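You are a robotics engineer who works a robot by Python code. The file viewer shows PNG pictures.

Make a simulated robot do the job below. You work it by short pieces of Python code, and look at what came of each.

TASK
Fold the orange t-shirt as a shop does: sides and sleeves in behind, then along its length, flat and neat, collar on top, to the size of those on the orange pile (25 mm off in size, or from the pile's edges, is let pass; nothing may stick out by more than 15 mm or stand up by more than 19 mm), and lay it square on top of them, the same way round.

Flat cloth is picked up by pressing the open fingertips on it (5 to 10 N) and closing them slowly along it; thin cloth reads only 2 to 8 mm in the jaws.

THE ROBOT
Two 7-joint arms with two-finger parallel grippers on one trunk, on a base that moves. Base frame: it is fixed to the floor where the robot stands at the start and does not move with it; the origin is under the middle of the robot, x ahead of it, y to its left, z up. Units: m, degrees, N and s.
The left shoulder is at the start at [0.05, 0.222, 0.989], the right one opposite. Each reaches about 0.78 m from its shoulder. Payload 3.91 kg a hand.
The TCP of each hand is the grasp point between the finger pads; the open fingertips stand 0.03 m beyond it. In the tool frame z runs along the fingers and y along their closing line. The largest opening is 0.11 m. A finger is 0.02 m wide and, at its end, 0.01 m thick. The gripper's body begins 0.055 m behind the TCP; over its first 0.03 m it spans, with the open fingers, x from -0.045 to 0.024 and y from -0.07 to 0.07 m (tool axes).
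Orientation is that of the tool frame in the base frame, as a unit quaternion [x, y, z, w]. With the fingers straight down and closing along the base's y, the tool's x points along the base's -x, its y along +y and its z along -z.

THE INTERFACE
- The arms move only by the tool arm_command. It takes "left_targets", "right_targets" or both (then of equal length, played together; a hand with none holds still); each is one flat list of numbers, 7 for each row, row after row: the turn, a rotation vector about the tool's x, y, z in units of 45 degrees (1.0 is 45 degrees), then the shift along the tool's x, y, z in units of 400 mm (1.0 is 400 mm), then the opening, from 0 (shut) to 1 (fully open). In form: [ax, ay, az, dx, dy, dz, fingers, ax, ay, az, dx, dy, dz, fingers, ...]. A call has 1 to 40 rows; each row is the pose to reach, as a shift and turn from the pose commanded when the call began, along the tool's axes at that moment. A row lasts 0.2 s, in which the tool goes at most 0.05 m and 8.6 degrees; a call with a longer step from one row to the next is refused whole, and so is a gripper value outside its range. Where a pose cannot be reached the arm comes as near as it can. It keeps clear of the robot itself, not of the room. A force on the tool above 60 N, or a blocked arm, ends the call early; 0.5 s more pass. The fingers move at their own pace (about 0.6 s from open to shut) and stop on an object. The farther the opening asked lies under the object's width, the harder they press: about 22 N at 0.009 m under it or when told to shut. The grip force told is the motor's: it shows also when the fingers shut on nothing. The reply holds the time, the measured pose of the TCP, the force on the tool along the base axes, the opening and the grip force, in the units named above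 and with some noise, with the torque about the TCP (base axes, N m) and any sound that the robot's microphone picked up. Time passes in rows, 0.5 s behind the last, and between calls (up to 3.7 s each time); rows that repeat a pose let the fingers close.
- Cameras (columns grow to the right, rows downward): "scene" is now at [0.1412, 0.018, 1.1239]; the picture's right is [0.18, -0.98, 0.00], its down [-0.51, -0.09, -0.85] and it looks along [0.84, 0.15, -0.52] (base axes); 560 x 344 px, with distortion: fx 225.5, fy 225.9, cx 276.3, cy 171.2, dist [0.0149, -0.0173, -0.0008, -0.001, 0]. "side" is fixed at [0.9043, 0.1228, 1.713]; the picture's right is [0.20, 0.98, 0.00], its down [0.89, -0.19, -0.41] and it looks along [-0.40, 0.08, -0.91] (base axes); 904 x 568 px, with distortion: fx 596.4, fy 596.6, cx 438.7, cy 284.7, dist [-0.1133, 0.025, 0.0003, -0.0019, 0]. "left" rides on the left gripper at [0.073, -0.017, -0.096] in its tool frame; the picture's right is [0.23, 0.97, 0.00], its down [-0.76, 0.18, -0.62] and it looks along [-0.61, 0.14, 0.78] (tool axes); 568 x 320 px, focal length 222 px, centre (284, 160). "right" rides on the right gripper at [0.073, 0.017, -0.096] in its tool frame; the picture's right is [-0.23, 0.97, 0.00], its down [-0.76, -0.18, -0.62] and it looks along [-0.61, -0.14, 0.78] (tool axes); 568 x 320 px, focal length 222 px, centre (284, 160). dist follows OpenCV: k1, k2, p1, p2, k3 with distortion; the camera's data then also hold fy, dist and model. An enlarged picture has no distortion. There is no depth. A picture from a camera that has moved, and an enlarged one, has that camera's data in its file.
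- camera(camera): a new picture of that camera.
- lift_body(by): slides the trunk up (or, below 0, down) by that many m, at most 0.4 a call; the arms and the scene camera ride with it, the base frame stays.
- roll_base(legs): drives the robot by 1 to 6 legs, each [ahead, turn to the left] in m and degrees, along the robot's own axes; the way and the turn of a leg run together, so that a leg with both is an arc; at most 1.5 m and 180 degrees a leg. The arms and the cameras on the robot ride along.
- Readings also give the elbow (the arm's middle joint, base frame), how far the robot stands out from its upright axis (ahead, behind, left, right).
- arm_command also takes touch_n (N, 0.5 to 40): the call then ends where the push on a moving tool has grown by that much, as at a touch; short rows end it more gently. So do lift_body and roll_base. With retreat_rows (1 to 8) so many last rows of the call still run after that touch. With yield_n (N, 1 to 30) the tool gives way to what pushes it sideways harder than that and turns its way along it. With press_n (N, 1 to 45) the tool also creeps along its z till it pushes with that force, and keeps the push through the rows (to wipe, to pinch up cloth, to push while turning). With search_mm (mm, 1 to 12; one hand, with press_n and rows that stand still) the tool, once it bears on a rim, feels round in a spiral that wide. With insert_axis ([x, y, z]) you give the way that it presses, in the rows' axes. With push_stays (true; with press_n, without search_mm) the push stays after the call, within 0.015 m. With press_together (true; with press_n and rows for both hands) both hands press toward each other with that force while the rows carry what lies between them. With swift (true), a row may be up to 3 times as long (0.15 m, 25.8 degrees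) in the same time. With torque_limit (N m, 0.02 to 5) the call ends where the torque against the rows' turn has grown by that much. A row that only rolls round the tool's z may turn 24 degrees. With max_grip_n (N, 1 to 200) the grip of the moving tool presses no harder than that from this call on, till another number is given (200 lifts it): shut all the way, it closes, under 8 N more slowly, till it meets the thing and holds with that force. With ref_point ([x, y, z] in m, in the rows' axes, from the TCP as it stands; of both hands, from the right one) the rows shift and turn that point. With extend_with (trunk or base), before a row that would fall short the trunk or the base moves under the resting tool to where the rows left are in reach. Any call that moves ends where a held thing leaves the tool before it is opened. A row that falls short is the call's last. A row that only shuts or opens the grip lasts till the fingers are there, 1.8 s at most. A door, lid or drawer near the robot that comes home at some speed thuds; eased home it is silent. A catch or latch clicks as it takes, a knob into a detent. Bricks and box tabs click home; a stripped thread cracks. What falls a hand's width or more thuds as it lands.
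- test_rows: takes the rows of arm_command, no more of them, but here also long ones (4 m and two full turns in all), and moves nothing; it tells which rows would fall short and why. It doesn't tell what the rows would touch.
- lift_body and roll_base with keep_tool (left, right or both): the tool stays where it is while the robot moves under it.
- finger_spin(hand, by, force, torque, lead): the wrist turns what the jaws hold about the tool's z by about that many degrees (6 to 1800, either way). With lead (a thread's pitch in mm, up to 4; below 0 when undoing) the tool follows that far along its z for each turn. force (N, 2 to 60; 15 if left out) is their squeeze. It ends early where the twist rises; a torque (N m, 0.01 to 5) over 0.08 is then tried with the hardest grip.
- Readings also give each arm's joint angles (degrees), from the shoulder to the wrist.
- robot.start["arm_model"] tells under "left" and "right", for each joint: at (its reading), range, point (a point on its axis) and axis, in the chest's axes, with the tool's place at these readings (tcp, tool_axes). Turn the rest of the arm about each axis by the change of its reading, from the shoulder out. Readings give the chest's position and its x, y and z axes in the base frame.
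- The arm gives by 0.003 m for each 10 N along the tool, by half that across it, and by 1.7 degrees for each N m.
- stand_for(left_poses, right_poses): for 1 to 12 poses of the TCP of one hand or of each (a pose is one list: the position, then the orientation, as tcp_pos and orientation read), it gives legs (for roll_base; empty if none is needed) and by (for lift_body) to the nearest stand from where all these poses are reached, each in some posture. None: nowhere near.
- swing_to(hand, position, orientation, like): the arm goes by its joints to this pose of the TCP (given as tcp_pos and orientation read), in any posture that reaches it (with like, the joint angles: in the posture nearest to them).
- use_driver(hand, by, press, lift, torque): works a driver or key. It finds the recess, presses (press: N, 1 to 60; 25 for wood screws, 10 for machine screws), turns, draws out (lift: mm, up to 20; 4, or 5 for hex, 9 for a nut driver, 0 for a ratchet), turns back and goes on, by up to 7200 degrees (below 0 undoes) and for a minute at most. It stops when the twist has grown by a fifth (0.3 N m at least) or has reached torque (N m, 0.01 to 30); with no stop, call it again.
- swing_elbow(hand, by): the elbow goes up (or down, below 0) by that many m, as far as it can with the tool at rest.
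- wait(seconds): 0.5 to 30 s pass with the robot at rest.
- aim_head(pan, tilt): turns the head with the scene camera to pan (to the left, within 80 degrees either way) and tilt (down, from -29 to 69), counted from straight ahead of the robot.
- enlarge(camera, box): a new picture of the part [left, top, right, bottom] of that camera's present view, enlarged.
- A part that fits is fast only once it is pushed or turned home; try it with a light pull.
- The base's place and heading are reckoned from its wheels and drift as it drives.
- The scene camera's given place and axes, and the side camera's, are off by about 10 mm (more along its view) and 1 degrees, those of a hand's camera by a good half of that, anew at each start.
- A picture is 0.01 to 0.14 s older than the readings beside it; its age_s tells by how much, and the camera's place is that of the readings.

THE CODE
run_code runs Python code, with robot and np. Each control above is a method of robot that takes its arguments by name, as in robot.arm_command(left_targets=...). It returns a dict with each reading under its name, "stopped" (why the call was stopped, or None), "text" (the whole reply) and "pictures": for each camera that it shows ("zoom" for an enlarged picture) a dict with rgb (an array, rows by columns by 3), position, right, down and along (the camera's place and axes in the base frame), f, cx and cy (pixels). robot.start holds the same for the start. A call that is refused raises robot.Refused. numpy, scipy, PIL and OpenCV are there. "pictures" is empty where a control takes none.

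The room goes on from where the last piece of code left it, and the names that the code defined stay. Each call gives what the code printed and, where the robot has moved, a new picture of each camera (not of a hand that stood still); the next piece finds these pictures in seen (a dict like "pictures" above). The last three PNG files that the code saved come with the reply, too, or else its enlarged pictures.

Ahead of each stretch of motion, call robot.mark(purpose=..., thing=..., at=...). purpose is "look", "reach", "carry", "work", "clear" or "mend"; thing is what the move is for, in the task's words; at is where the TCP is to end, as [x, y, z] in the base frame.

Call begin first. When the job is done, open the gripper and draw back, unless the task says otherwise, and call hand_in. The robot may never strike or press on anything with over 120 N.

Request:
begin()

```text
The code runs in /workdir/runs/start0.
clock: 0.0
left_tcp_pos: [0.2868, 0.2837, 1.0594]
left_orientation: [0.0, 1.0, 0.002, 0.0]
left_contact_force: [0.0, 0.0, 0.0]
left_moment: [0.0, 0.0, 0.0]
left_gripper_width: 0.1099
left_grip_force: 0.0
left_joint angles: [0.6, 127.1, 35.3, 112.8, -41.3, 101.6, -140.0]
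left_elbow: [0.065, 0.453, 1.177]
right_tcp_pos: [0.3379, -0.0461, 1.0266]
right_orientation: [0.001, 1.0, 0.002, -0.002]
right_contact_force: [0.0, 0.0, 0.0]
right_moment: [0.0, 0.0, 0.0]
right_gripper_width: 0.1099
right_grip_force: 0.1
right_joint angles: [130.3, 23.4, -92.4, 99.9, -50.9, 96.6, -101.7]
right_elbow: [0.265, -0.322, 1.17]
trunk travel left (down, up): [-0.231, 0.252]
robot x, y, heading: [-0.004, -0.0009, 0.2]
stands out: [0.38, 0.29, 0.53, 0.38]
chest position: [0.0, -0.0, 0.9886]
chest axes: [[1.0, 0.0, 0.0], [0.0, 1.0, 0.0], [0.0, 0.0, 1.0]]
head pan, tilt: [10.1, 31.3]
at 0 s; pictures: scene, right, left, side
```

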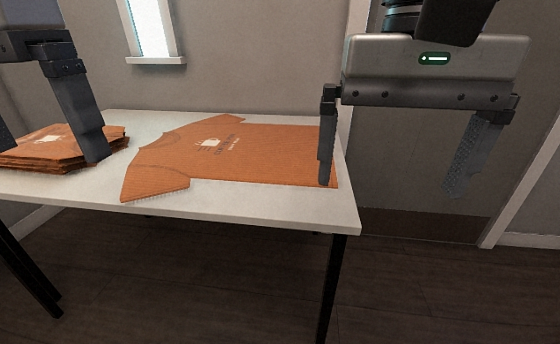

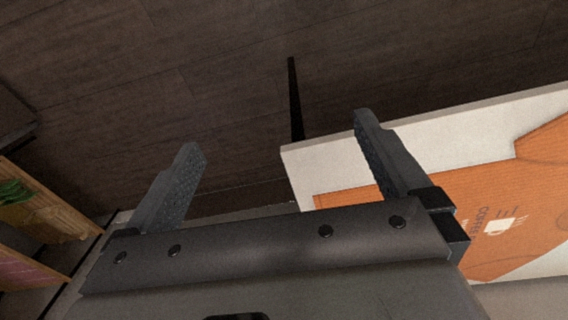

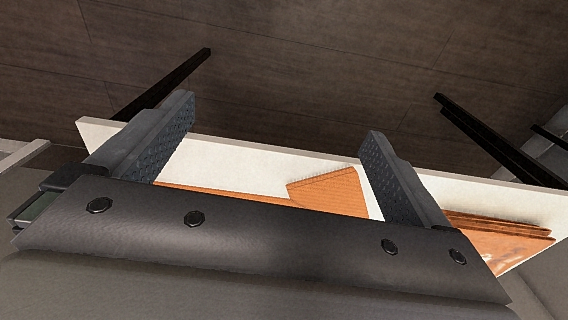

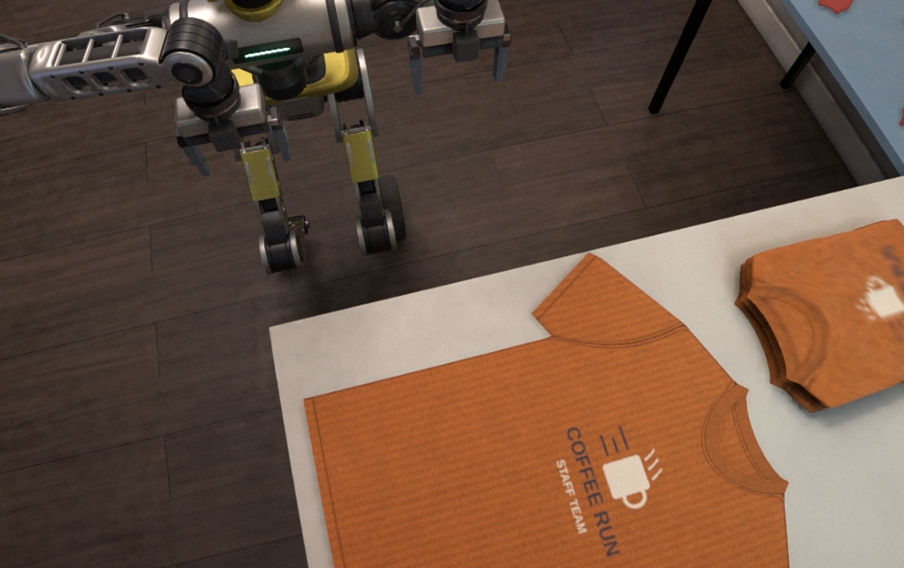

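```python
import json
from PIL import Image
print(robot.start.keys())
for k,v in robot.start.items():
    if k not in ('pictures','text'): print(k, v)
for c,p in robot.start['pictures'].items():
    print(c, {k:(v if k!='rgb' else v.shape) for k,v in p.items()})
r=robot.enlarge(camera='scene', box=[0,90,190,210])
Image.fromarray(r['pictures']['zoom']['rgb']).save('z1.png')
print({k:(v if k!='rgb' else v.shape) for k,v in r['pictures']['zoom'].items()})
r2=robot.enlarge(camera='side', box=[680,180,904,440])
Image.fromarray(r2['pictures']['zoom']['rgb']).save('z2.png')
r3=robot.enlarge(camera='scene', box=[100,90,380,250])
Image.fromarray(r3['pictures']['zoom']['rgb']).save('z3.png')
```

```text
dict_keys(['stopped', 'text', 'clock', 'left_tcp_pos', 'left_orientation', 'left_contact_force', 'left_moment', 'left_gripper_width', 'left_grip_force', 'left_joint angles', 'left_elbow', 'right_tcp_pos', 'right_orientation', 'right_contact_force', 'right_moment', 'right_gripper_width', 'right_grip_force', 'right_joint angles', 'right_elbow', 'trunk travel left (down, up)', 'robot x, y, heading', 'stands out', 'chest position', 'chest axes', 'head pan, tilt', 'pictures', 'arm_model'])
stopped None
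clock 0.0
left_tcp_pos [0.2868, 0.2837, 1.0594]
left_orientation [0.0, 1.0, 0.002, 0.0]
left_contact_force [0.0, 0.0, 0.0]
left_moment [0.0, 0.0, 0.0]
left_gripper_width 0.1099
left_grip_force 0.0
left_joint angles [0.6, 127.1, 35.3, 112.8, -41.3, 101.6, -140.0]
left_elbow [0.065, 0.453, 1.177]
right_tcp_pos [0.3379, -0.0461, 1.0266]
right_orientation [0.001, 1.0, 0.002, -0.002]
right_contact_force [0.0, 0.0, 0.0]
right_moment [0.0, 0.0, 0.0]
right_gripper_width 0.1099
right_grip_force 0.1
right_joint angles [130.3, 23.4, -92.4, 99.9, -50.9, 96.6, -101.7]
right_elbow [0.265, -0.322, 1.17]
trunk travel left (down, up) [-0.231, 0.252]
robot x, y, heading [-0.004, -0.0009, 0.2]
stands out [0.38, 0.29, 0.53, 0.38]
chest position [0.0, -0.0, 0.9886]
chest axes [[1.0, 0.0, 0.0], [0.0, 1.0, 0.0], [0.0, 0.0, 1.0]]
head pan, tilt [10.1, 31.3]
arm_model {'left': {'at': [0.55, 127.06, 35.32, 112.81, -41.33, 101.56, -139.97], 'range': [[-66.0, 170.0], [-23.0, 147.0], [-147.0, 147.0], [2.0, 144.0], [-164.0, 164.0], [-115.0, 115.0], [-172.0, 172.0]], 'point': [[0.05, 0.1578, 0.0], [0.05, 0.2222, 0.0], [0.0495, 0.2935, 0.0538], [0.0645, 0.4528, 0.1887], [0.1398, 0.4067, 0.2218], [0.2868, 0.2832, 0.2607], [0.2868, 0.2833, 0.2057]], 'axis': [[0.0, -1.0, 0.0], [1.0, 0.0, 0.0096], [0.0058, -0.798, -0.6026], [0.5843, 0.4917, -0.6456], [-0.7503, 0.6305, -0.1989], [0.643, 0.7658, 0.0021], [-0.0002, -0.0026, 1.0]], 'slides': [False, False, False, False, False, False, False], 'tcp': [0.2868, 0.2837, 0.0707], 'tool_axes': [[-1.0, -0.0002, -0.0002], [-0.0002, 1.0, 0.0026], [0.0002, 0.0026, -1.0]]}, 'right': {'at': [130.34, 23.39, -92.41, 99.94, -50.85, 96.63, -101.74], 'range': [[-66.0, 170.0], [-23.0, 147.0], [-147.0, 147.0], [2.0, 144.0], [-164.0, 164.0], [-115.0, 115.0], [-172.0, 172.0]], 'point':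 [[0.05, -0.1578, 0.0], [0.05, -0.2222, 0.0], [0.1125, -0.2577, 0.053], [0.2648, -0.3221, 0.1813], [0.2985, -0.2372, 0.2047], [0.3384, -0.0468, 0.228], [0.3383, -0.0466, 0.173]], 'axis': [[0.0, -1.0, 0.0], [0.6473, 0.0, -0.7622], [0.6996, -0.397, 0.5941], [-0.634, 0.0387, 0.7724], [0.2039, 0.9718, 0.1188], [-0.9788, 0.205, 0.0037], [-0.0029, 0.004, -1.0]], 'slides': [False, False, False, False, False, False, False], 'tcp': [0.3379, -0.0461, 0.038], 'tool_axes': [[-1.0, 0.0015, 0.0029], [0.0015, 1.0, 0.004], [-0.0029, 0.004, -1.0]]}}
scene {'position': array([0.1412, 0.018 , 1.1239]), 'right': array([ 0.1751, -0.9846,  0.    ]), 'down': array([-0.511 , -0.0909, -0.8548]), 'along': array([ 0.8416,  0.1496, -0.519 ]), 'f': 225.5, 'cx': 276.3, 'cy': 171.2, 'fy': 225.9, 'dist': array([ 0.0149, -0.0173, -0.0008, -0.001 ,  0.    ]), 'model': 'radial', 'age_s': 0.092, 'rgb': (344, 560, 3)}
right {'position': array([ 0.2656, -0.0293,  1.1225]), 'right': array([0.2302, 0.9731, 0.004 ]), 'down': array([ 0.7629, -0.183 ,  0.62  ]), 'along': array([ 0.604 , -0.1397, -0.7846]), 'f': 221.5, 'cx': 284.0, 'cy': 160.0, 'age_s': 0.097, 'rgb': (320, 568, 3)}
left {'position': array([0.2146, 0.2668, 1.1555]), 'right': array([-0.2257,  0.9742,  0.0034]), 'down': array([0.7619, 0.1743, 0.6238]), 'along': array([ 0.6071,  0.1434, -0.7816]), 'f': 221.5, 'cx': 284.0, 'cy': 160.0, 'age_s': 0.096, 'rgb': (320, 568, 3)}
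side {'position': array([0.9043, 0.1228, 1.713 ]), 'right': array([0.2033, 0.9791, 0.    ]), 'down': array([ 0.8936, -0.1856, -0.4086]), 'along': array([-0.4001,  0.0831, -0.9127]), 'f': 596.4, 'cx': 438.7, 'cy': 284.7, 'fy': 596.6, 'dist': array([-0.1133,  0.025 ,  0.0003, -0.0019,  0.    ]), 'model': 'radial', 'age_s': 0.088, 'rgb': (568, 904, 3)}
{'position': array([0.1412, 0.018 , 1.1239]), 'right': array([ 0.1751, -0.9846,  0.    ]), 'down': array([-0.511 , -0.0909, -0.8548]), 'along': array([ 0.8416,  0.1496, -0.519 ]), 'f': 633.7, 'cx': 796.9, 'cy': 231.9, 'age_s': 0.092, 'rgb': (344, 560, 3)}
at 0 s; pictures: z1.png, z2.png, z3.png
```

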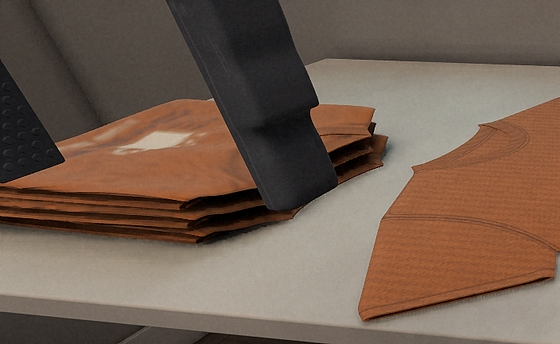

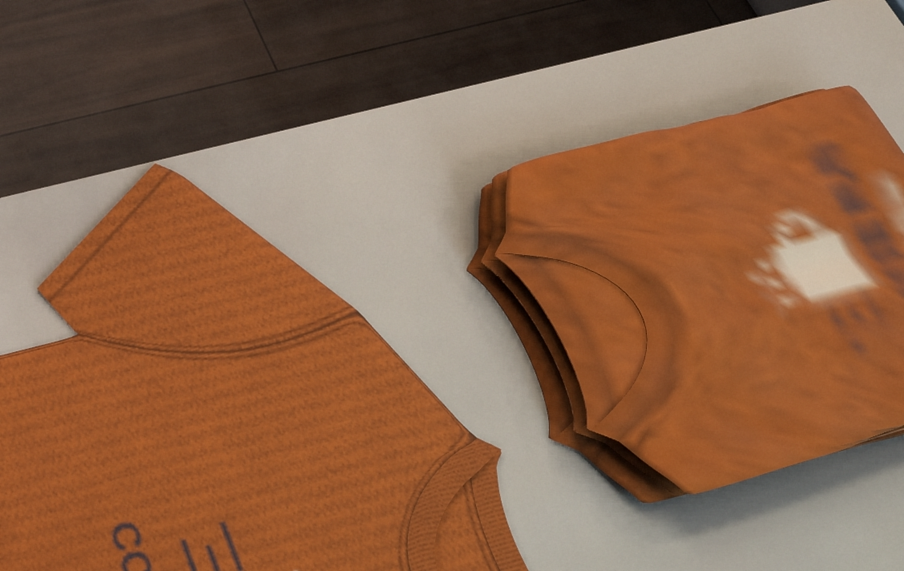

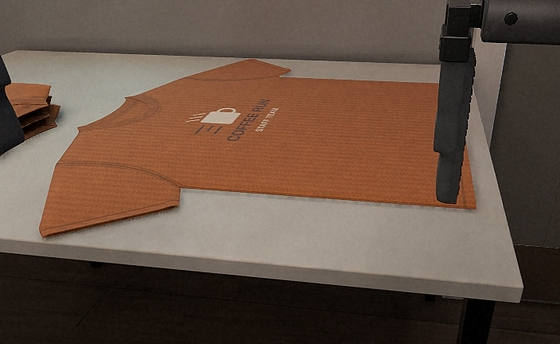

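```python
import cv2
from scipy.spatial.transform import Rotation as Rot
def K_of(p): return np.array([[p['f'],0,p['cx']],[0,p.get('fy',p['f']),p['cy']],[0,0,1.]])
def ray(p,uv):
    uv=np.array(uv,float).reshape(-1,1,2)
    d=np.array(p['dist'],float) if 'dist' in p else np.zeros(5)
    n=cv2.undistortPointsIter(uv,K_of(p),d,None,None,(cv2.TERM_CRITERIA_COUNT|cv2.TERM_CRITERIA_EPS,50,1e-9)).reshape(-1,2)
    v=n[:,:1]*np.array(p['right'])+n[:,1:]*np.array(p['down'])+np.array(p['along'])
    return v/np.linalg.norm(v,axis=1,keepdims=True)
def onz(p,uv,z):
    v=ray(p,uv); o=np.array(p['position'])
    return o+v*((z-o[2])/v[:,2:3])
def proj(p,X):
    X=np.array(X,float).reshape(-1,3)-np.array(p['position'])
    c=np.stack([X@np.array(p['right']),X@np.array(p['down']),X@np.array(p['along'])],1)
    d=np.array(p['dist'],float) if 'dist' in p else np.zeros(5)
    uv,_=cv2.projectPoints(c,np.zeros(3),np.zeros(3),K_of(p),d)
    return uv.reshape(-1,2)
def tri(lst):
    A=np.zeros((3,3));b=np.zeros(3)
    for p,uv in lst:
        v=ray(p,uv)[0];M=np.eye(3)-np.outer(v,v);A+=M;b+=M@np.array(p['position'])
    X=np.linalg.solve(A,b)
    return X,[np.linalg.norm(np.cross(X-p['position'],ray(p,uv)[0])).round(4) for p,uv in lst]
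P0=robot.start['pictures']
np.set_printoptions(precision=4,suppress=True,linewidth=150)
sc,sd=P0['scene'],P0['side']
pairs={'table corner':((361,227),(269.5,327)),'hem near':((338,188),(304,399)),'sleeve tip':((120.5,202),(591,253)),'sleeve under':((190,186),(532,314)),'armpit':((190.5,178),(552,336)),'collar near':((139,148.5),(747,390)),'collar far':((163,133),(788,483))}
for k,(a,b) in pairs.items():
    print(k,tri([(sc,a),(sd,b)]))
print(tri([(sc,(361,227)),(sd,(269.5,327)),(P0['right'],(281,147))]))
print(tri([(sc,(361,227)),(sd,(269.5,327)),(P0['left'],(76,121))]))
for n,(c,s) in {'a':('scene',2),'b':('side',1.5)}.items():
    im=Image.fromarray(P0[c]['rgb']); im.resize((int(im.width*s),int(im.height*s)),Image.LANCZOS).save(f'{n}.png')
```

```text
table corner (array([ 0.5114, -0.0916,  0.7769]), [np.float64(0.0054), np.float64(0.0054)])
hem near (array([ 0.6456, -0.0501,  0.7776]), [np.float64(0.007), np.float64(0.007)])
sleeve tip (array([0.4962, 0.4754, 0.7782]), [np.float64(0.0106), np.float64(0.0106)])
sleeve under (array([0.5851, 0.3406, 0.7803]), [np.float64(0.0104), np.float64(0.0104)])
armpit (array([0.6284, 0.3638, 0.7755]), [np.float64(0.0108), np.float64(0.0108)])
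collar near (array([0.7897, 0.6572, 0.7697]), [np.float64(0.0141), np.float64(0.0141)])
collar far (array([0.9458, 0.6649, 0.7686]), [np.float64(0.0155), np.float64(0.0155)])
(array([ 0.5086, -0.0915,  0.7732]), [np.float64(0.0077), np.float64(0.0048), np.float64(0.0055)])
(array([ 0.5125, -0.0893,  0.7707]), [np.float64(0.0098), np.float64(0.0032), np.float64(0.0083)])
at 0 s; pictures: a.png, b.png
```

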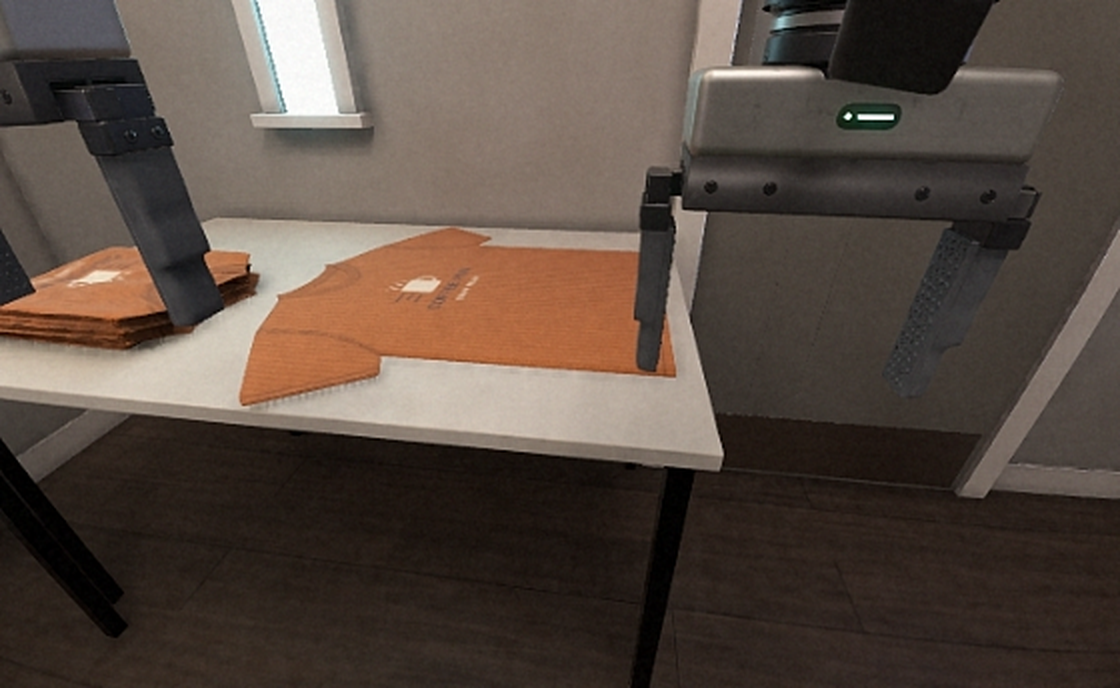

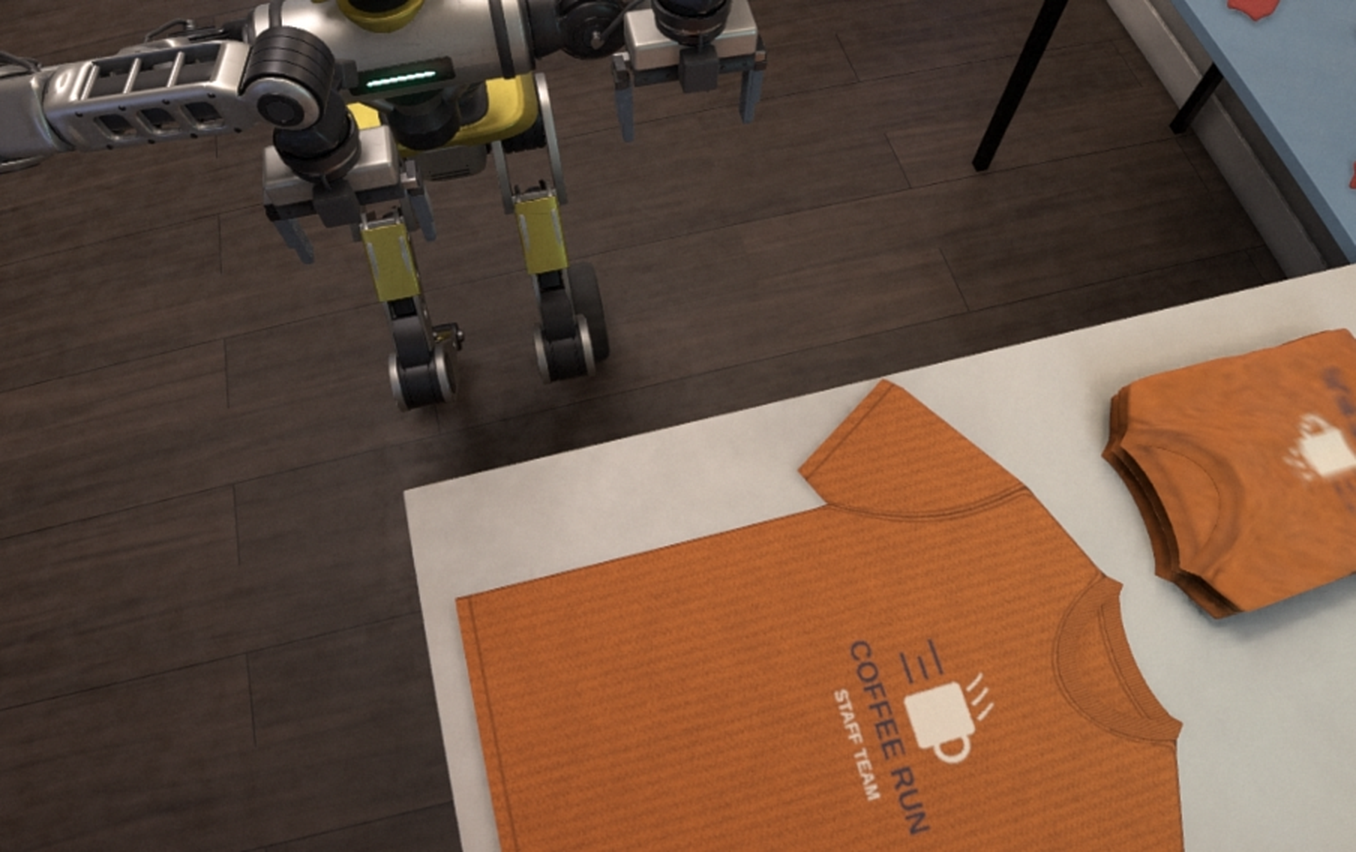

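```python
from PIL import ImageDraw
def ortho(p,z,xr=(0.4,1.4),yr=(-0.2,1.4),res=0.0015,grid=0.1,name=None,marks=None):
    # image: up = +x, left = +y
    xs=np.arange(xr[1],xr[0],-res); ys=np.arange(yr[1],yr[0],-res)
    Y,X=np.meshgrid(ys,xs)
    W=np.stack([X.ravel(),Y.ravel(),np.full(X.size,z)],1)-np.array(p['position'])
    c=np.stack([W@np.array(p['right']),W@np.array(p['down']),W@np.array(p['along'])],1)
    zz=np.where(c[:,2]>0.01,c[:,2],np.nan)
    x=c[:,0]/zz;y=c[:,1]/zz
    if 'dist' in p:
        k1,k2,p1,p2,k3=p['dist'];r2=x*x+y*y
        f=1+k1*r2+k2*r2*r2+k3*r2**3
        bad=r2>2.6
        x,y=x*f+2*p1*x*y+p2*(r2+2*x*x),y*f+p1*(r2+2*y*y)+2*p2*x*y
        x[bad]=np.nan
    u=np.nan_to_num(x*p['f']+p['cx'],nan=-10).reshape(X.shape).astype(np.float32);v=np.nan_to_num(y*p.get('fy',p['f'])+p['cy'],nan=-10).reshape(X.shape).astype(np.float32)
    img=cv2.remap(np.ascontiguousarray(p['rgb']),u,v,cv2.INTER_CUBIC)
    im=Image.fromarray(img);d=ImageDraw.Draw(im,'RGBA')
    if grid:
        for gx in np.arange(np.ceil(xr[0]/grid)*grid,xr[1],grid):
            r=(xr[1]-gx)/res;d.line([(0,r),(im.width,r)],fill=(0,255,255,90));d.text((2,r-11),f'x{gx:.2f}',fill=(0,255,0,255))
        for gy in np.arange(np.ceil(yr[0]/grid)*grid,yr[1],grid):
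            c_=(yr[1]-gy)/res;d.line([(c_,0),(c_,im.height)],fill=(0,255,255,90));d.text((c_+2,2),f'y{gy:.2f}',fill=(0,255,0,255))
    if marks is not None:
        for m in marks:
            r=(xr[1]-m[0])/res;c_=(yr[1]-m[1])/res;d.ellipse([c_-3,r-3,c_+3,r+3],outline=(0,0,255,255))
    if name: im.save(name)
    return im
ortho(sd,0.772,name='o1.png');ortho(sc,0.772,name='o2.png');ortho(r2['pictures']['zoom'],0.815,xr=(0.45,1.0),yr=(0.55,1.25),res=0.0008,grid=0.05,name='o3.png')
```

```text
at 0 s; pictures: o1.png, o2.png, o3.png
```

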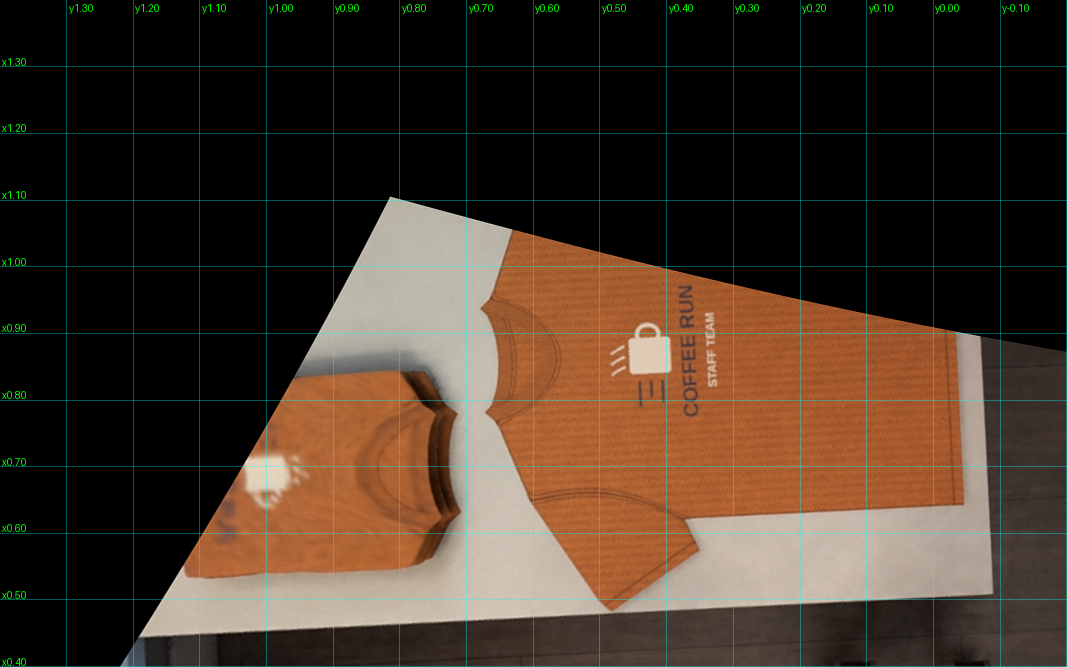

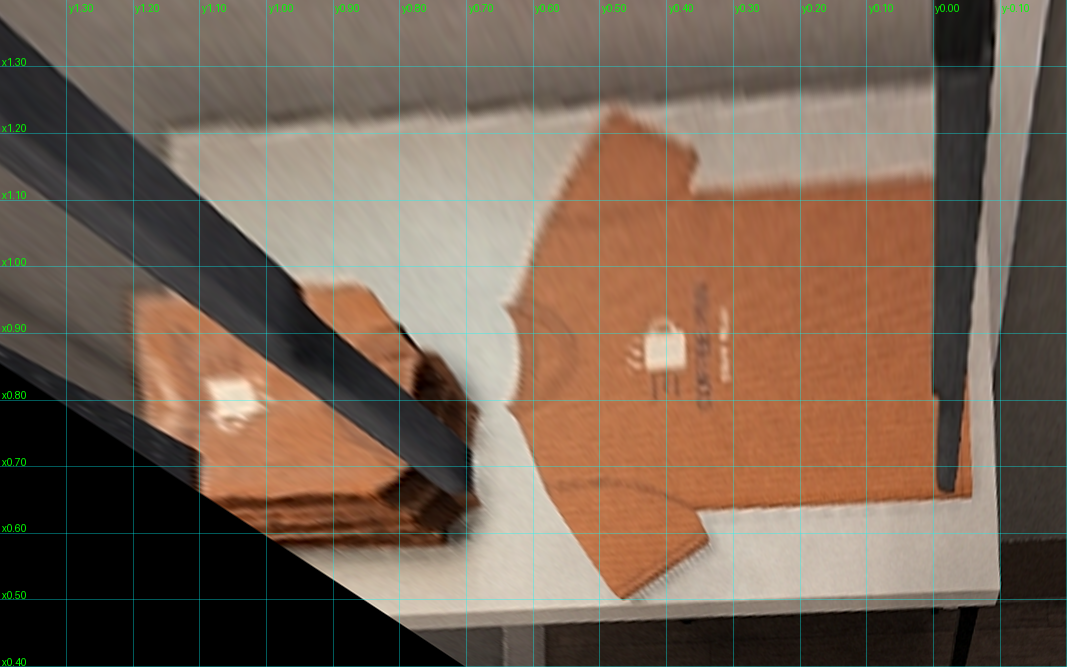

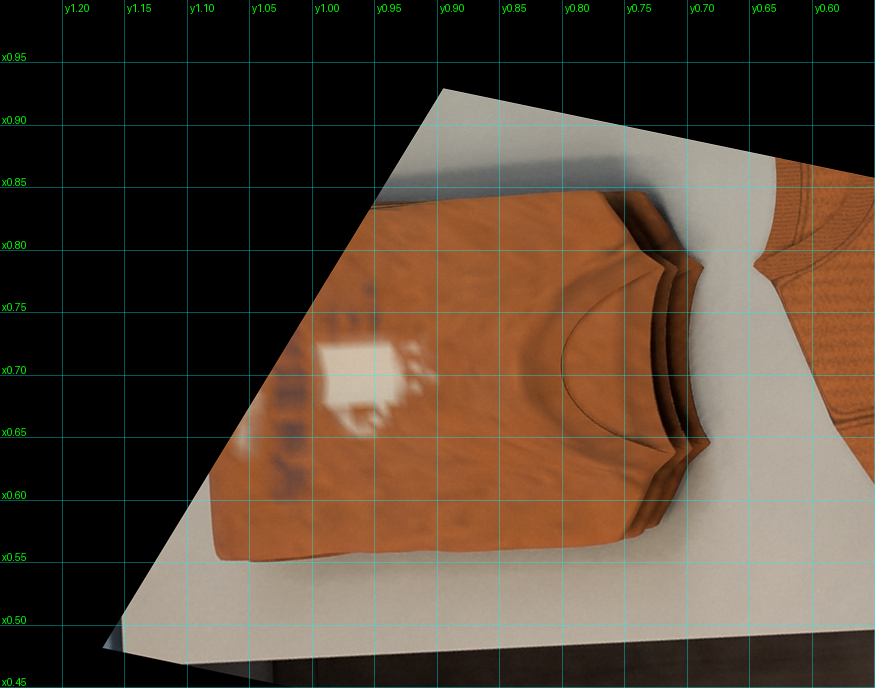

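```python
def zoom(cam,box,name):
    p=robot.enlarge(camera=cam,box=box)['pictures']['zoom'];Image.fromarray(p['rgb']).save(name);return p
za=zoom('side',[640,350,860,520],'z1.png')
zb=zoom('side',[100,0,540,290],'z2.png')
zc=zoom('scene',[110,150,200,210],'z3.png')
print(onz(sd,[(283,255),(380,240),(395,215)],0.08))
```

```text
[[-0.0078 -0.179   0.08  ]
 [ 0.0023  0.1238  0.08  ]
 [-0.0768  0.1851  0.08  ]]
at 0 s; pictures: z1.png, z2.png, z3.png
```

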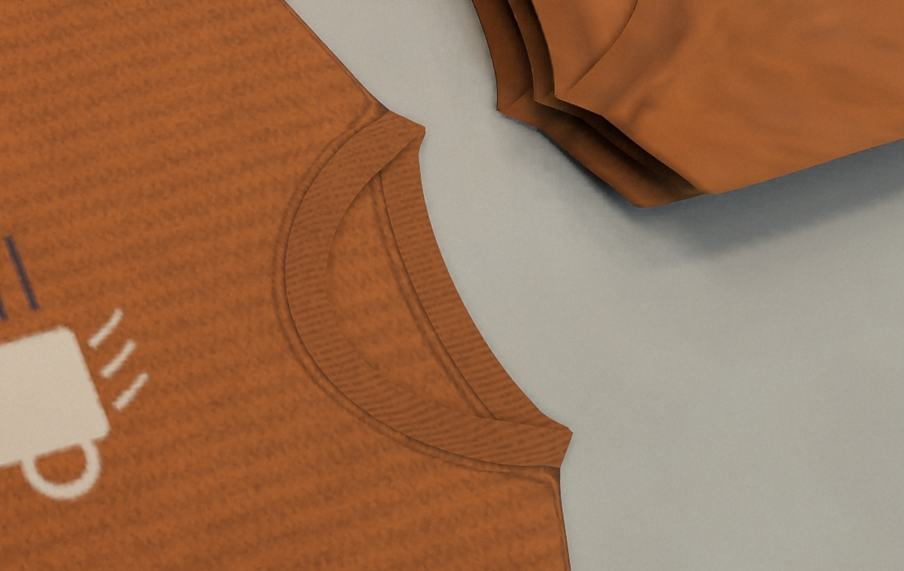

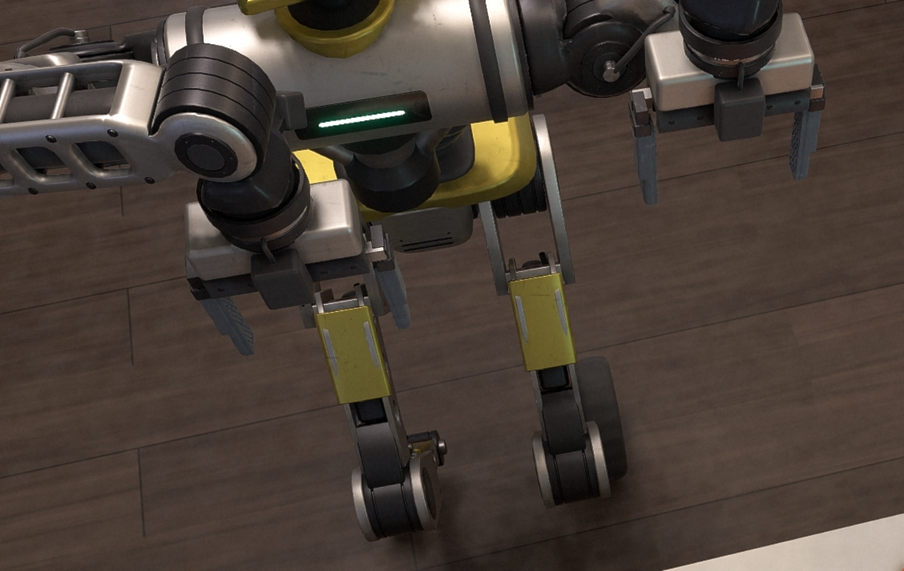

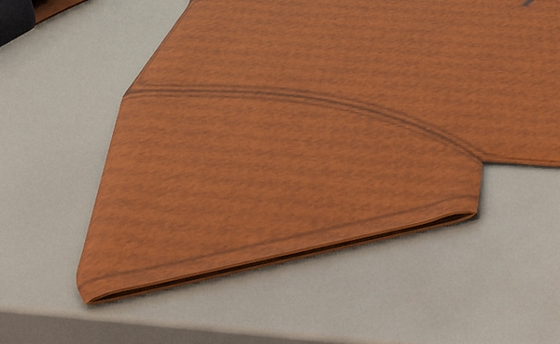

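```python
def mirror(p):
    q=dict(p);M=np.array([1,-1,1.])
    for k in ('position','right','down','along'): q[k]=np.array(p[k])*M
    return q
zb2=zoom('side',[200,20,420,160],'z1.png')
zm=mirror(zb)
for k,(a,b) in {'knee top':((537,277),(345,310)),'shin low':((552,368),(362,402)),'ankle':((573,490),(395,520)),'led':((404,113),(322,126))}.items():
    print(k,tri([(zb,a),(zm,b)]))
for uv in [(430,207),(440,250),(395,205),(362,138)]:
    print(uv,[onz(zb,[uv],z)[0].round(3) for z in (0.6,0.7,0.8,0.9)])
print('blue table legs',onz(sd,[(654,111),(785,87)],0.0), onz(sd,[(904,175),(775,0)],0.75))
for h in ('left','right'):
    p=np.array(robot.start[h+'_tcp_pos']);R=Rot.from_quat(robot.start[h+'_orientation']).as_matrix()
    tips=[p+R@np.array([0,s*0.06,0.03]) for s in(-1,1)]
    print(h,proj(zb,tips),proj(sc,tips))
AM=robot.start['arm_model']
def fk(h,q):
    m=AM[h];R=np.eye(3);t=np.zeros(3);pts=[]
    for i in range(7):
        a=np.array(m['axis'][i]);a=a/np.linalg.norm(a);p=np.array(m['point'][i])
        pts.append(R@p+t)
        Ri=Rot.from_rotvec(a*np.radians(q[i]-m['at'][i])).as_matrix()
        t=t+R@(p-Ri@p);R=R@Ri
    return R@np.array(m['tcp'])+t, R@np.array(m['tool_axes']).T, pts
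print(fk('left',[0,0,0,2,0,0,0]))
print(fk('right',[0,0,0,2,0,0,0]))
```

```text
knee top (array([0.0003, 0.1192, 0.6001]), [np.float64(0.0007), np.float64(0.0007)])
shin low (array([0.116 , 0.1165, 0.5691]), [np.float64(0.0007), np.float64(0.0007)])
ankle (array([0.2261, 0.1136, 0.4583]), [np.float64(0.0015), np.float64(0.0015)])
led (array([0.1345, 0.0349, 1.0059]), [np.float64(0.0002), np.float64(0.0002)])
(430, 207) [array([-0.139,  0.001,  0.6  ]), array([-0.045,  0.012,  0.7  ]), array([0.048, 0.023, 0.8  ]), array([0.142, 0.034, 0.9  ])]
(440, 250) [array([-0.067,  0.006,  0.6  ]), array([0.02 , 0.016, 0.7  ]), array([0.107, 0.027, 0.8  ]), array([0.195, 0.037, 0.9  ])]
(395, 205) [array([-0.152, -0.043,  0.6  ]), array([-0.057, -0.028,  0.7  ]), array([ 0.038, -0.013,  0.8  ]), array([0.133, 0.002, 0.9  ])]
(362, 138) [array([-0.275, -0.075,  0.6  ]), array([-0.169, -0.057,  0.7  ]), array([-0.063, -0.039,  0.8  ]), array([ 0.043, -0.022,  0.9  ])]
blue table legs [[-0.3782  1.2104  0.    ]
 [-0.4045  1.7905  0.    ]] [[ 0.4339  1.2195  0.75  ]
 [-0.0978  1.1735  0.75  ]]
left [[654.0386 194.566 ]
 [800.4533 170.5583]] [[ 78.2402 157.4908]
 [-18.4036 147.4665]]
right [[252.4539 340.9894]
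 [406.288  315.135 ]] [[442.0633 192.2353]
 [313.7601 179.4706]]
(array([ 0.0667,  0.2222, -0.7761]), array([[-0.9994,  0.    ,  0.0348],
       [ 0.    ,  1.    , -0.    ],
       [-0.0348, -0.    , -0.9994]]), [array([0.05  , 0.1578, 0.    ]), array([0.05  , 0.2222, 0.    ]), array([ 0.05  ,  0.2222, -0.0893]), array([ 0.07  ,  0.2221, -0.2977]), array([ 0.0532,  0.2222, -0.3904]), array([ 0.0601,  0.2222, -0.5862]), array([ 0.062 ,  0.2222, -0.6412])])
(array([ 0.0666, -0.2224, -0.7761]), array([[-0.9994, -0.0002,  0.0349],
       [-0.0002,  1.    , -0.    ],
       [-0.0349, -0.    , -0.9994]]), [array([ 0.05  , -0.1578,  0.    ]), array([ 0.05  , -0.2222,  0.    ]), array([ 0.0499, -0.2223, -0.0893]), array([ 0.0699, -0.2223, -0.2976]), array([ 0.0531, -0.2223, -0.3904]), array([ 0.0599, -0.2224, -0.5862]), array([ 0.0619, -0.2223, -0.6412])])
at 0 s; pictures: z1.png
```

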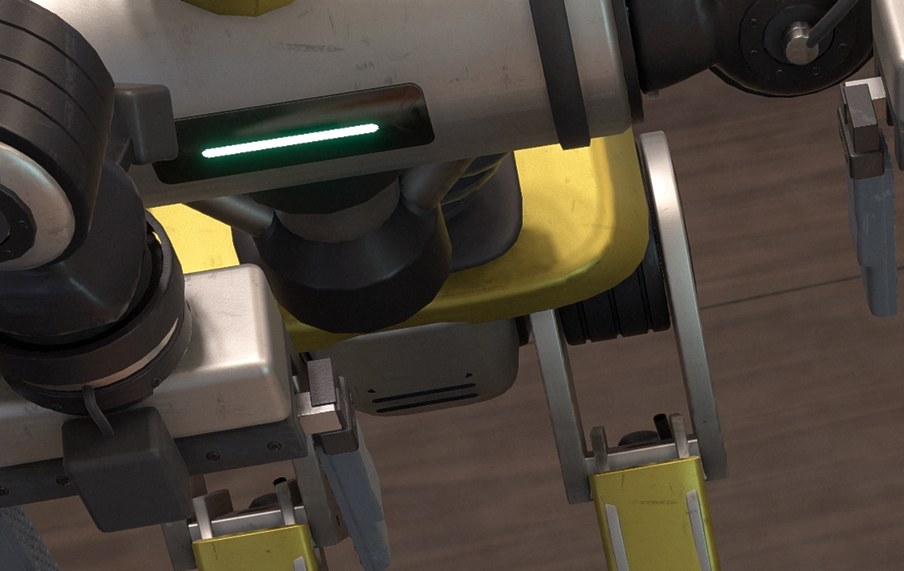

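```python
from scipy.spatial.transform import Slerp
from scipy.optimize import least_squares
RD=Rot.from_quat([0,1,0,0])
def ori(yaw=0,tilt=0,tdir=0):
    # fingers down; yaw about base z (0: closing along y); then fingertips lean by tilt toward heading tdir
    ax=np.array([np.sin(np.radians(tdir)),-np.cos(np.radians(tdir)),0])
    return Rot.from_rotvec(ax*np.radians(tilt))*Rot.from_euler('z',yaw,degrees=True)*RD
S={'last':robot.start}
CMD={}
def sync(r=None,hands=('left','right')):
    r=r or S['last']
    for h in hands:
        CMD[h]=[np.array(r[h+'_tcp_pos'],float),Rot.from_quat(r[h+'_orientation']),CMD[h][2] if h in CMD else r[h+'_gripper_width']/0.11]
sync()
def rows_of(h,poses):
    p0,R0,_=CMD[h];out=[]
    for p,R,g in poses:
        out+=list((R0.inv()*R).as_rotvec()/np.radians(45))+list(R0.inv().apply(np.array(p)-p0)/0.4)+[float(np.clip(g,0,1))]
    return [float(x) for x in out]
def test(L=None,R=None):
    kw={}
    if L: kw['left_targets']=rows_of('left',L)
    if R: kw['right_targets']=rows_of('right',R)
    r=robot.test_rows(**kw);return r['text']
def ik(h,p,R,chest=np.array([0,0,0.9886]),head=0,q0=None,n=6):
    Rc=Rot.from_euler('z',head,degrees=True);pl=Rc.inv().apply(np.array(p)-chest);Rl=Rc.inv()*R
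    lo,hi=np.array(AM[h]['range']).T;best=None;rng=np.random.default_rng(0)
    for k in range(n):
        q=np.array(q0 if q0 is not None else AM[h]['at'],float) if k==0 else rng.uniform(lo,hi)*0.8+0.1*(lo+hi)
        def f(q):
            t,Rm,_=fk(h,q);return np.r_[(t-pl)*10,(Rot.from_matrix(Rm)*Rl.inv()).as_rotvec()]
        s=least_squares(f,np.clip(q,lo+2.1,hi-2.1),bounds=(lo+2,hi-2),x_scale=50,max_nfev=60)
        e=np.linalg.norm(s.fun)
        if best is None or e<best[0]: best=(e,s.x)
        if e<1e-3:break
    return best
print(ori(0,30,0).apply([0,0,1]),ori(90).apply([1,0,0]))
for yl,yr in((-90,90),(90,-90)):
    L=[([0.53,0.31,0.80],ori(yl),.4),([0.33,0.31,1.33],ori(yl,40),0),([0.60,0.31,0.81],ori(yl),0)]
    R_=[([0.53,-0.31,0.80],ori(yr),.4),([0.33,-0.31,1.33],ori(yr,40),0),([0.60,-0.31,0.81],ori(yr),0)]
    print(yl,yr,test(L,R_))
    for a in L: print(ik('left',a[0],a[1]))
    for a in R_: print(ik('right',a[0],a[1]))
```

```text
[ 0.5    0.    -0.866] [-0. -1.  0.]
-90 90 left hand would fall short: row 1, 2, 3 (row 1: joint 1, 7 at its end (1 is at the shoulder); short by 0.203 m and 51.0 degrees; another posture of the arm reaches the last pose; with extend_with the robot looks for a place from which the rows are in reach)
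right hand would fall short: row 1, 2, 3 (row 1: joint 7 at its end (1 is at the shoulder); short by 0.177 m and 41.0 degrees; another posture of the arm reaches the last pose; with extend_with the robot looks for a place from which the rows are in reach)
(np.float64(1.4805536614347843e-08), array([118.9689, -13.1216, 141.9375,  75.3863,  45.5918,  61.1922,  53.2944]))
(np.float64(2.146125584789668e-09), array([  0.6572, 144.1267,  52.5376,  63.3972, -53.7123, 104.9211, 108.8772]))
(np.float64(8.204422087688145e-09), array([ 101.0947,   28.9401, -117.0391,   44.6315,  -67.6508,   82.2219,  101.8364]))
(np.float64(5.339104339621243e-10), array([119.0024, -13.1182, 141.9864,  75.4088,  45.5597,  61.1621,  53.319 ]))
(np.float64(1.752527204075178e-08), array([ -0.2602, 143.5693,  54.5653,  63.4126, -55.0476, 105.6599, 109.4358]))
(np.float64(2.7136216281643314e-08), array([ 101.1156,   28.9224, -117.1083,   44.6278,  -67.5799,   82.1994,  101.8282]))
90 -90 left hand would fall short: row 3 (row 3: joint 1, 2 at its end (1 is at the shoulder); short by 0.043 m and 3.0 degrees; another posture of the arm reaches the last pose; with extend_with the robot looks for a place from which the rows are in reach)
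(np.float64(6.365792032553859e-09), array([-59.5727, 144.93  ,  34.5292,  75.3507, -53.5052,  64.9843, -70.4351]))
(np.float64(4.261040420714834e-09), array([ -7.3734, 140.6163,  69.495 ,  63.3587, -64.3664, 111.3504, -67.0932]))
(np.float64(1.506718378174332e-08), array([  99.3484,   29.5941, -112.0979,   44.5635,  108.2044,  -83.8149,  102.3961]))
(np.float64(1.7535143545395413e-08), array([ 120.1934,   35.3678, -144.8655,   75.3648,  125.9355,  -65.281 ,  109.8158]))
(np.float64(0.000923412830127684), array([ 166.907 ,  -20.9993,   99.307 ,   63.3289, -119.3649, -109.0661,   45.5293]))
(np.float64(1.1384745065099068e-08), array([  99.3411,   29.6059, -112.0269,   44.5732,  108.1551,  -83.8599,  102.4194]))
at 0 s; pictures: scene, side
```

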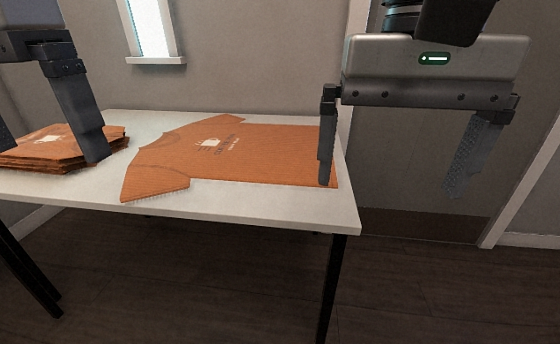

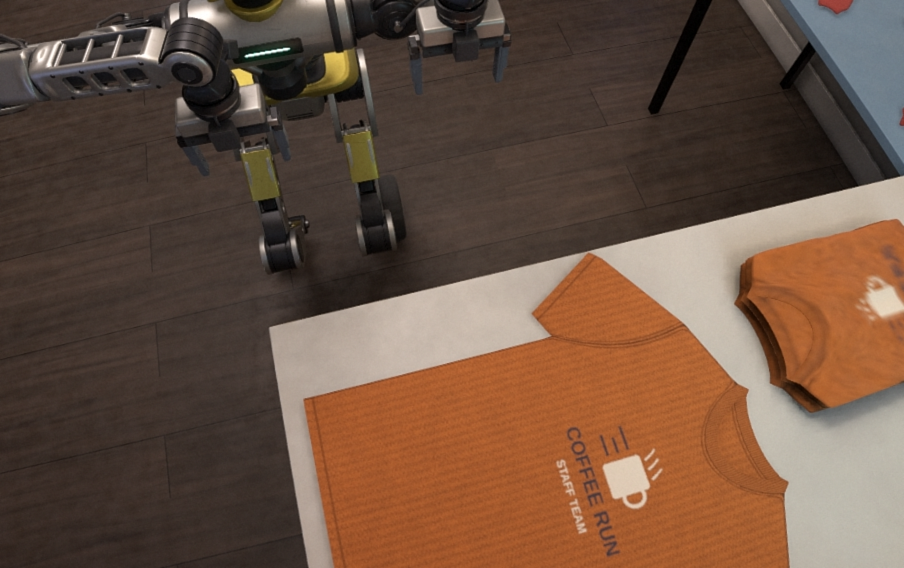

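```python
def show(r,keys=('left','right')):
    S['last']=r
    print('t',r.get('clock'),'stopped:',r['stopped'],'| base',r.get('robot x, y, heading'),'chest',r.get('chest position'))
    for h in keys:
        if h+'_tcp_pos' in r: print(' ',h,r[h+'_tcp_pos'],'F',r[h+'_contact_force'],'w',r[h+'_gripper_width'],'g',r[h+'_grip_force'],'q',r[h+'_joint angles'])
def legs_end(x,y,h,legs):
    h=np.radians(h)
    for d,t in legs:
        t=np.radians(t)
        c=d if abs(t)<1e-9 else 2*d/t*np.sin(t/2)
        x+=c*np.cos(h+t/2);y+=c*np.sin(h+t/2);h+=t
    return np.array([x,y,np.degrees(h)])
s=least_squares(lambda v:(legs_end(-0.004,-0.001,0.2,[[0.06,v[0]],[v[1],0],[0.06,v[2]]])-[0.175,0.266,2.9])*[100,100,1],[65,0.2,-62])
legs=[[0.06,float(s.x[0])],[float(s.x[1]),0],[0.06,float(s.x[2])]];print(legs)
robot.mark(purpose='reach',thing='orange t-shirt',at=[0.75,-0.02,0.80])
r=robot.roll_base(legs=legs);show(r)
r=robot.lift_body(by=0.12);show(r)
r=robot.aim_head(pan=0,tilt=42);show(r)
print(r['text'])
```

```text
[[0.06, 66.99863663906157], [0.22009713317360982, 0], [0.06, -64.29863663906237]]
t 7.4 stopped: None | base [0.1835, 0.2696, 2.7] chest [0.1865, 0.267, 0.9886]
  left [0.4596, 0.5639, 1.0591] F [0.5, -0.5, 0.7] w 0.1099 g 0.2 q [0.4, 127.1, 35.4, 112.8, -41.3, 101.5, -139.9]
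  right [0.526, 0.2376, 1.0267] F [-1.0, -0.5, -1.2] w 0.1099 g 0.1 q [130.2, 23.4, -92.3, 99.9, -50.9, 96.7, -101.6]
t 9.5 stopped: None | base [0.1835, 0.2696, 2.7] chest [0.1866, 0.2669, 1.108]
  left [0.46, 0.5637, 1.1783] F [0.4, -1.2, 0.2] w 0.1099 g 0.0 q [0.3, 127.1, 35.4, 112.8, -41.4, 101.5, -139.9]
  right [0.5263, 0.2375, 1.1461] F [-0.1, 0.5, -1.8] w 0.1099 g 0.1 q [130.2, 23.4, -92.3, 99.9, -50.9, 96.7, -101.7]
t 10.6 stopped: None | base [0.1835, 0.2696, 2.7] chest [0.1865, 0.2669, 1.108]
  left [0.4598, 0.5635, 1.1789] F [0.8, -1.9, 0.6] w 0.1099 g 0.0 q [0.4, 127.2, 35.5, 112.7, -41.3, 101.5, -139.9]
  right [0.5261, 0.2375, 1.1466] F [0.3, 0.8, -1.2] w 0.1099 g 0.0 q [130.3, 23.3, -92.2, 99.8, -50.9, 96.8, -101.7]
clock: 10.6
left_tcp_pos: [0.4598, 0.5635, 1.1789]
left_orientation: [-0.024, 1.0, 0.002, 0.0]
left_contact_force: [0.8, -1.9, 0.6]
left_moment: [0.25, 0.22, -0.07]
left_gripper_width: 0.1099
left_grip_force: 0.0
left_joint angles: [0.4, 127.2, 35.5, 112.7, -41.3, 101.5, -139.9]
left_elbow: [0.23, 0.722, 1.297]
right_tcp_pos: [0.5261, 0.2375, 1.1466]
right_orientation: [-0.023, 1.0, 0.002, -0.002]
right_contact_force: [0.3, 0.8, -1.2]
right_moment: [-0.25, 0.03, -0.03]
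right_gripper_width: 0.1099
right_grip_force: 0.0
right_joint angles: [130.3, 23.3, -92.2, 99.8, -50.9, 96.8, -101.7]
right_elbow: [0.467, -0.042, 1.289]
trunk travel left (down, up): [-0.351, 0.132]
robot x, y, heading: [0.1835, 0.2696, 2.7]
stands out: [0.38, 0.29, 0.53, 0.38]
chest position: [0.1865, 0.2669, 1.108]
chest axes: [[0.9988, 0.0482, 0.0], [-0.0482, 0.9988, 0.0], [0.0, 0.0, 1.0]]
head pan, tilt: [-0.1, 42.1]
at 11 s; pictures: scene, right, left, side
```

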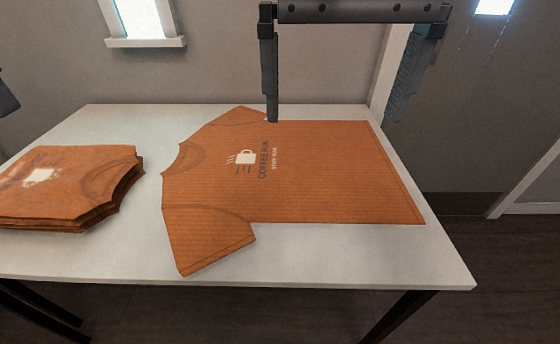

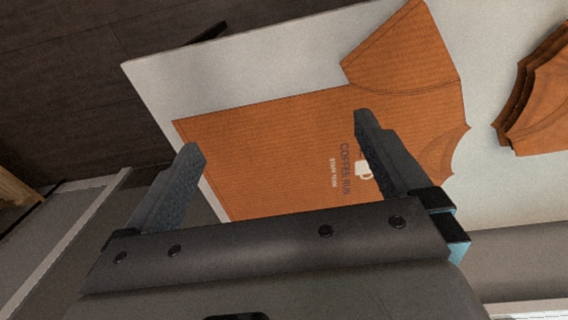

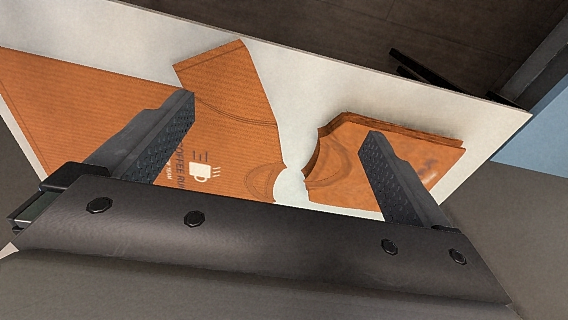

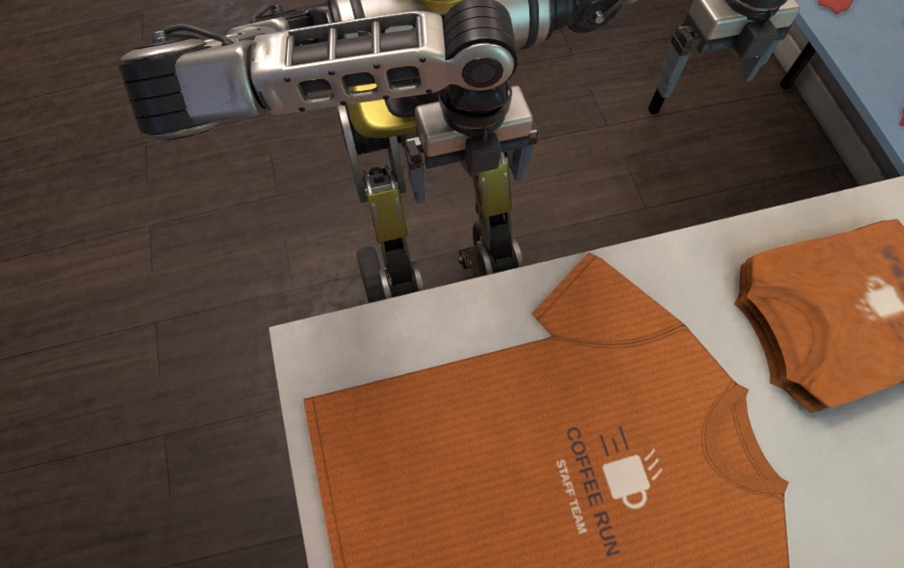

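```python
P1={k:dict(v) for k,v in seen.items()}
R1=S['last']
for c in P1: print(c,P1[c]['position'],P1[c]['along'])
def up(c,s,name,P=None):
    im=Image.fromarray((P or seen)[c]['rgb']); im=im.resize((int(im.width*s),int(im.height*s)),Image.BICUBIC);im.save(name)
up('scene',3,'a.png');up('left',3,'b.png');up('right',3,'c.png')
```

```text
scene [0.3211 0.2733 1.2246] [ 0.7413  0.0349 -0.6703]
right [0.4532 0.2508 1.2424] [ 0.6105 -0.1103 -0.7843]
left [0.3887 0.5431 1.275 ] [ 0.5996  0.1728 -0.7814]
side [0.9043 0.1228 1.713 ] [-0.4001  0.0831 -0.9127]
at 11 s; pictures: a.png, b.png, c.png
```

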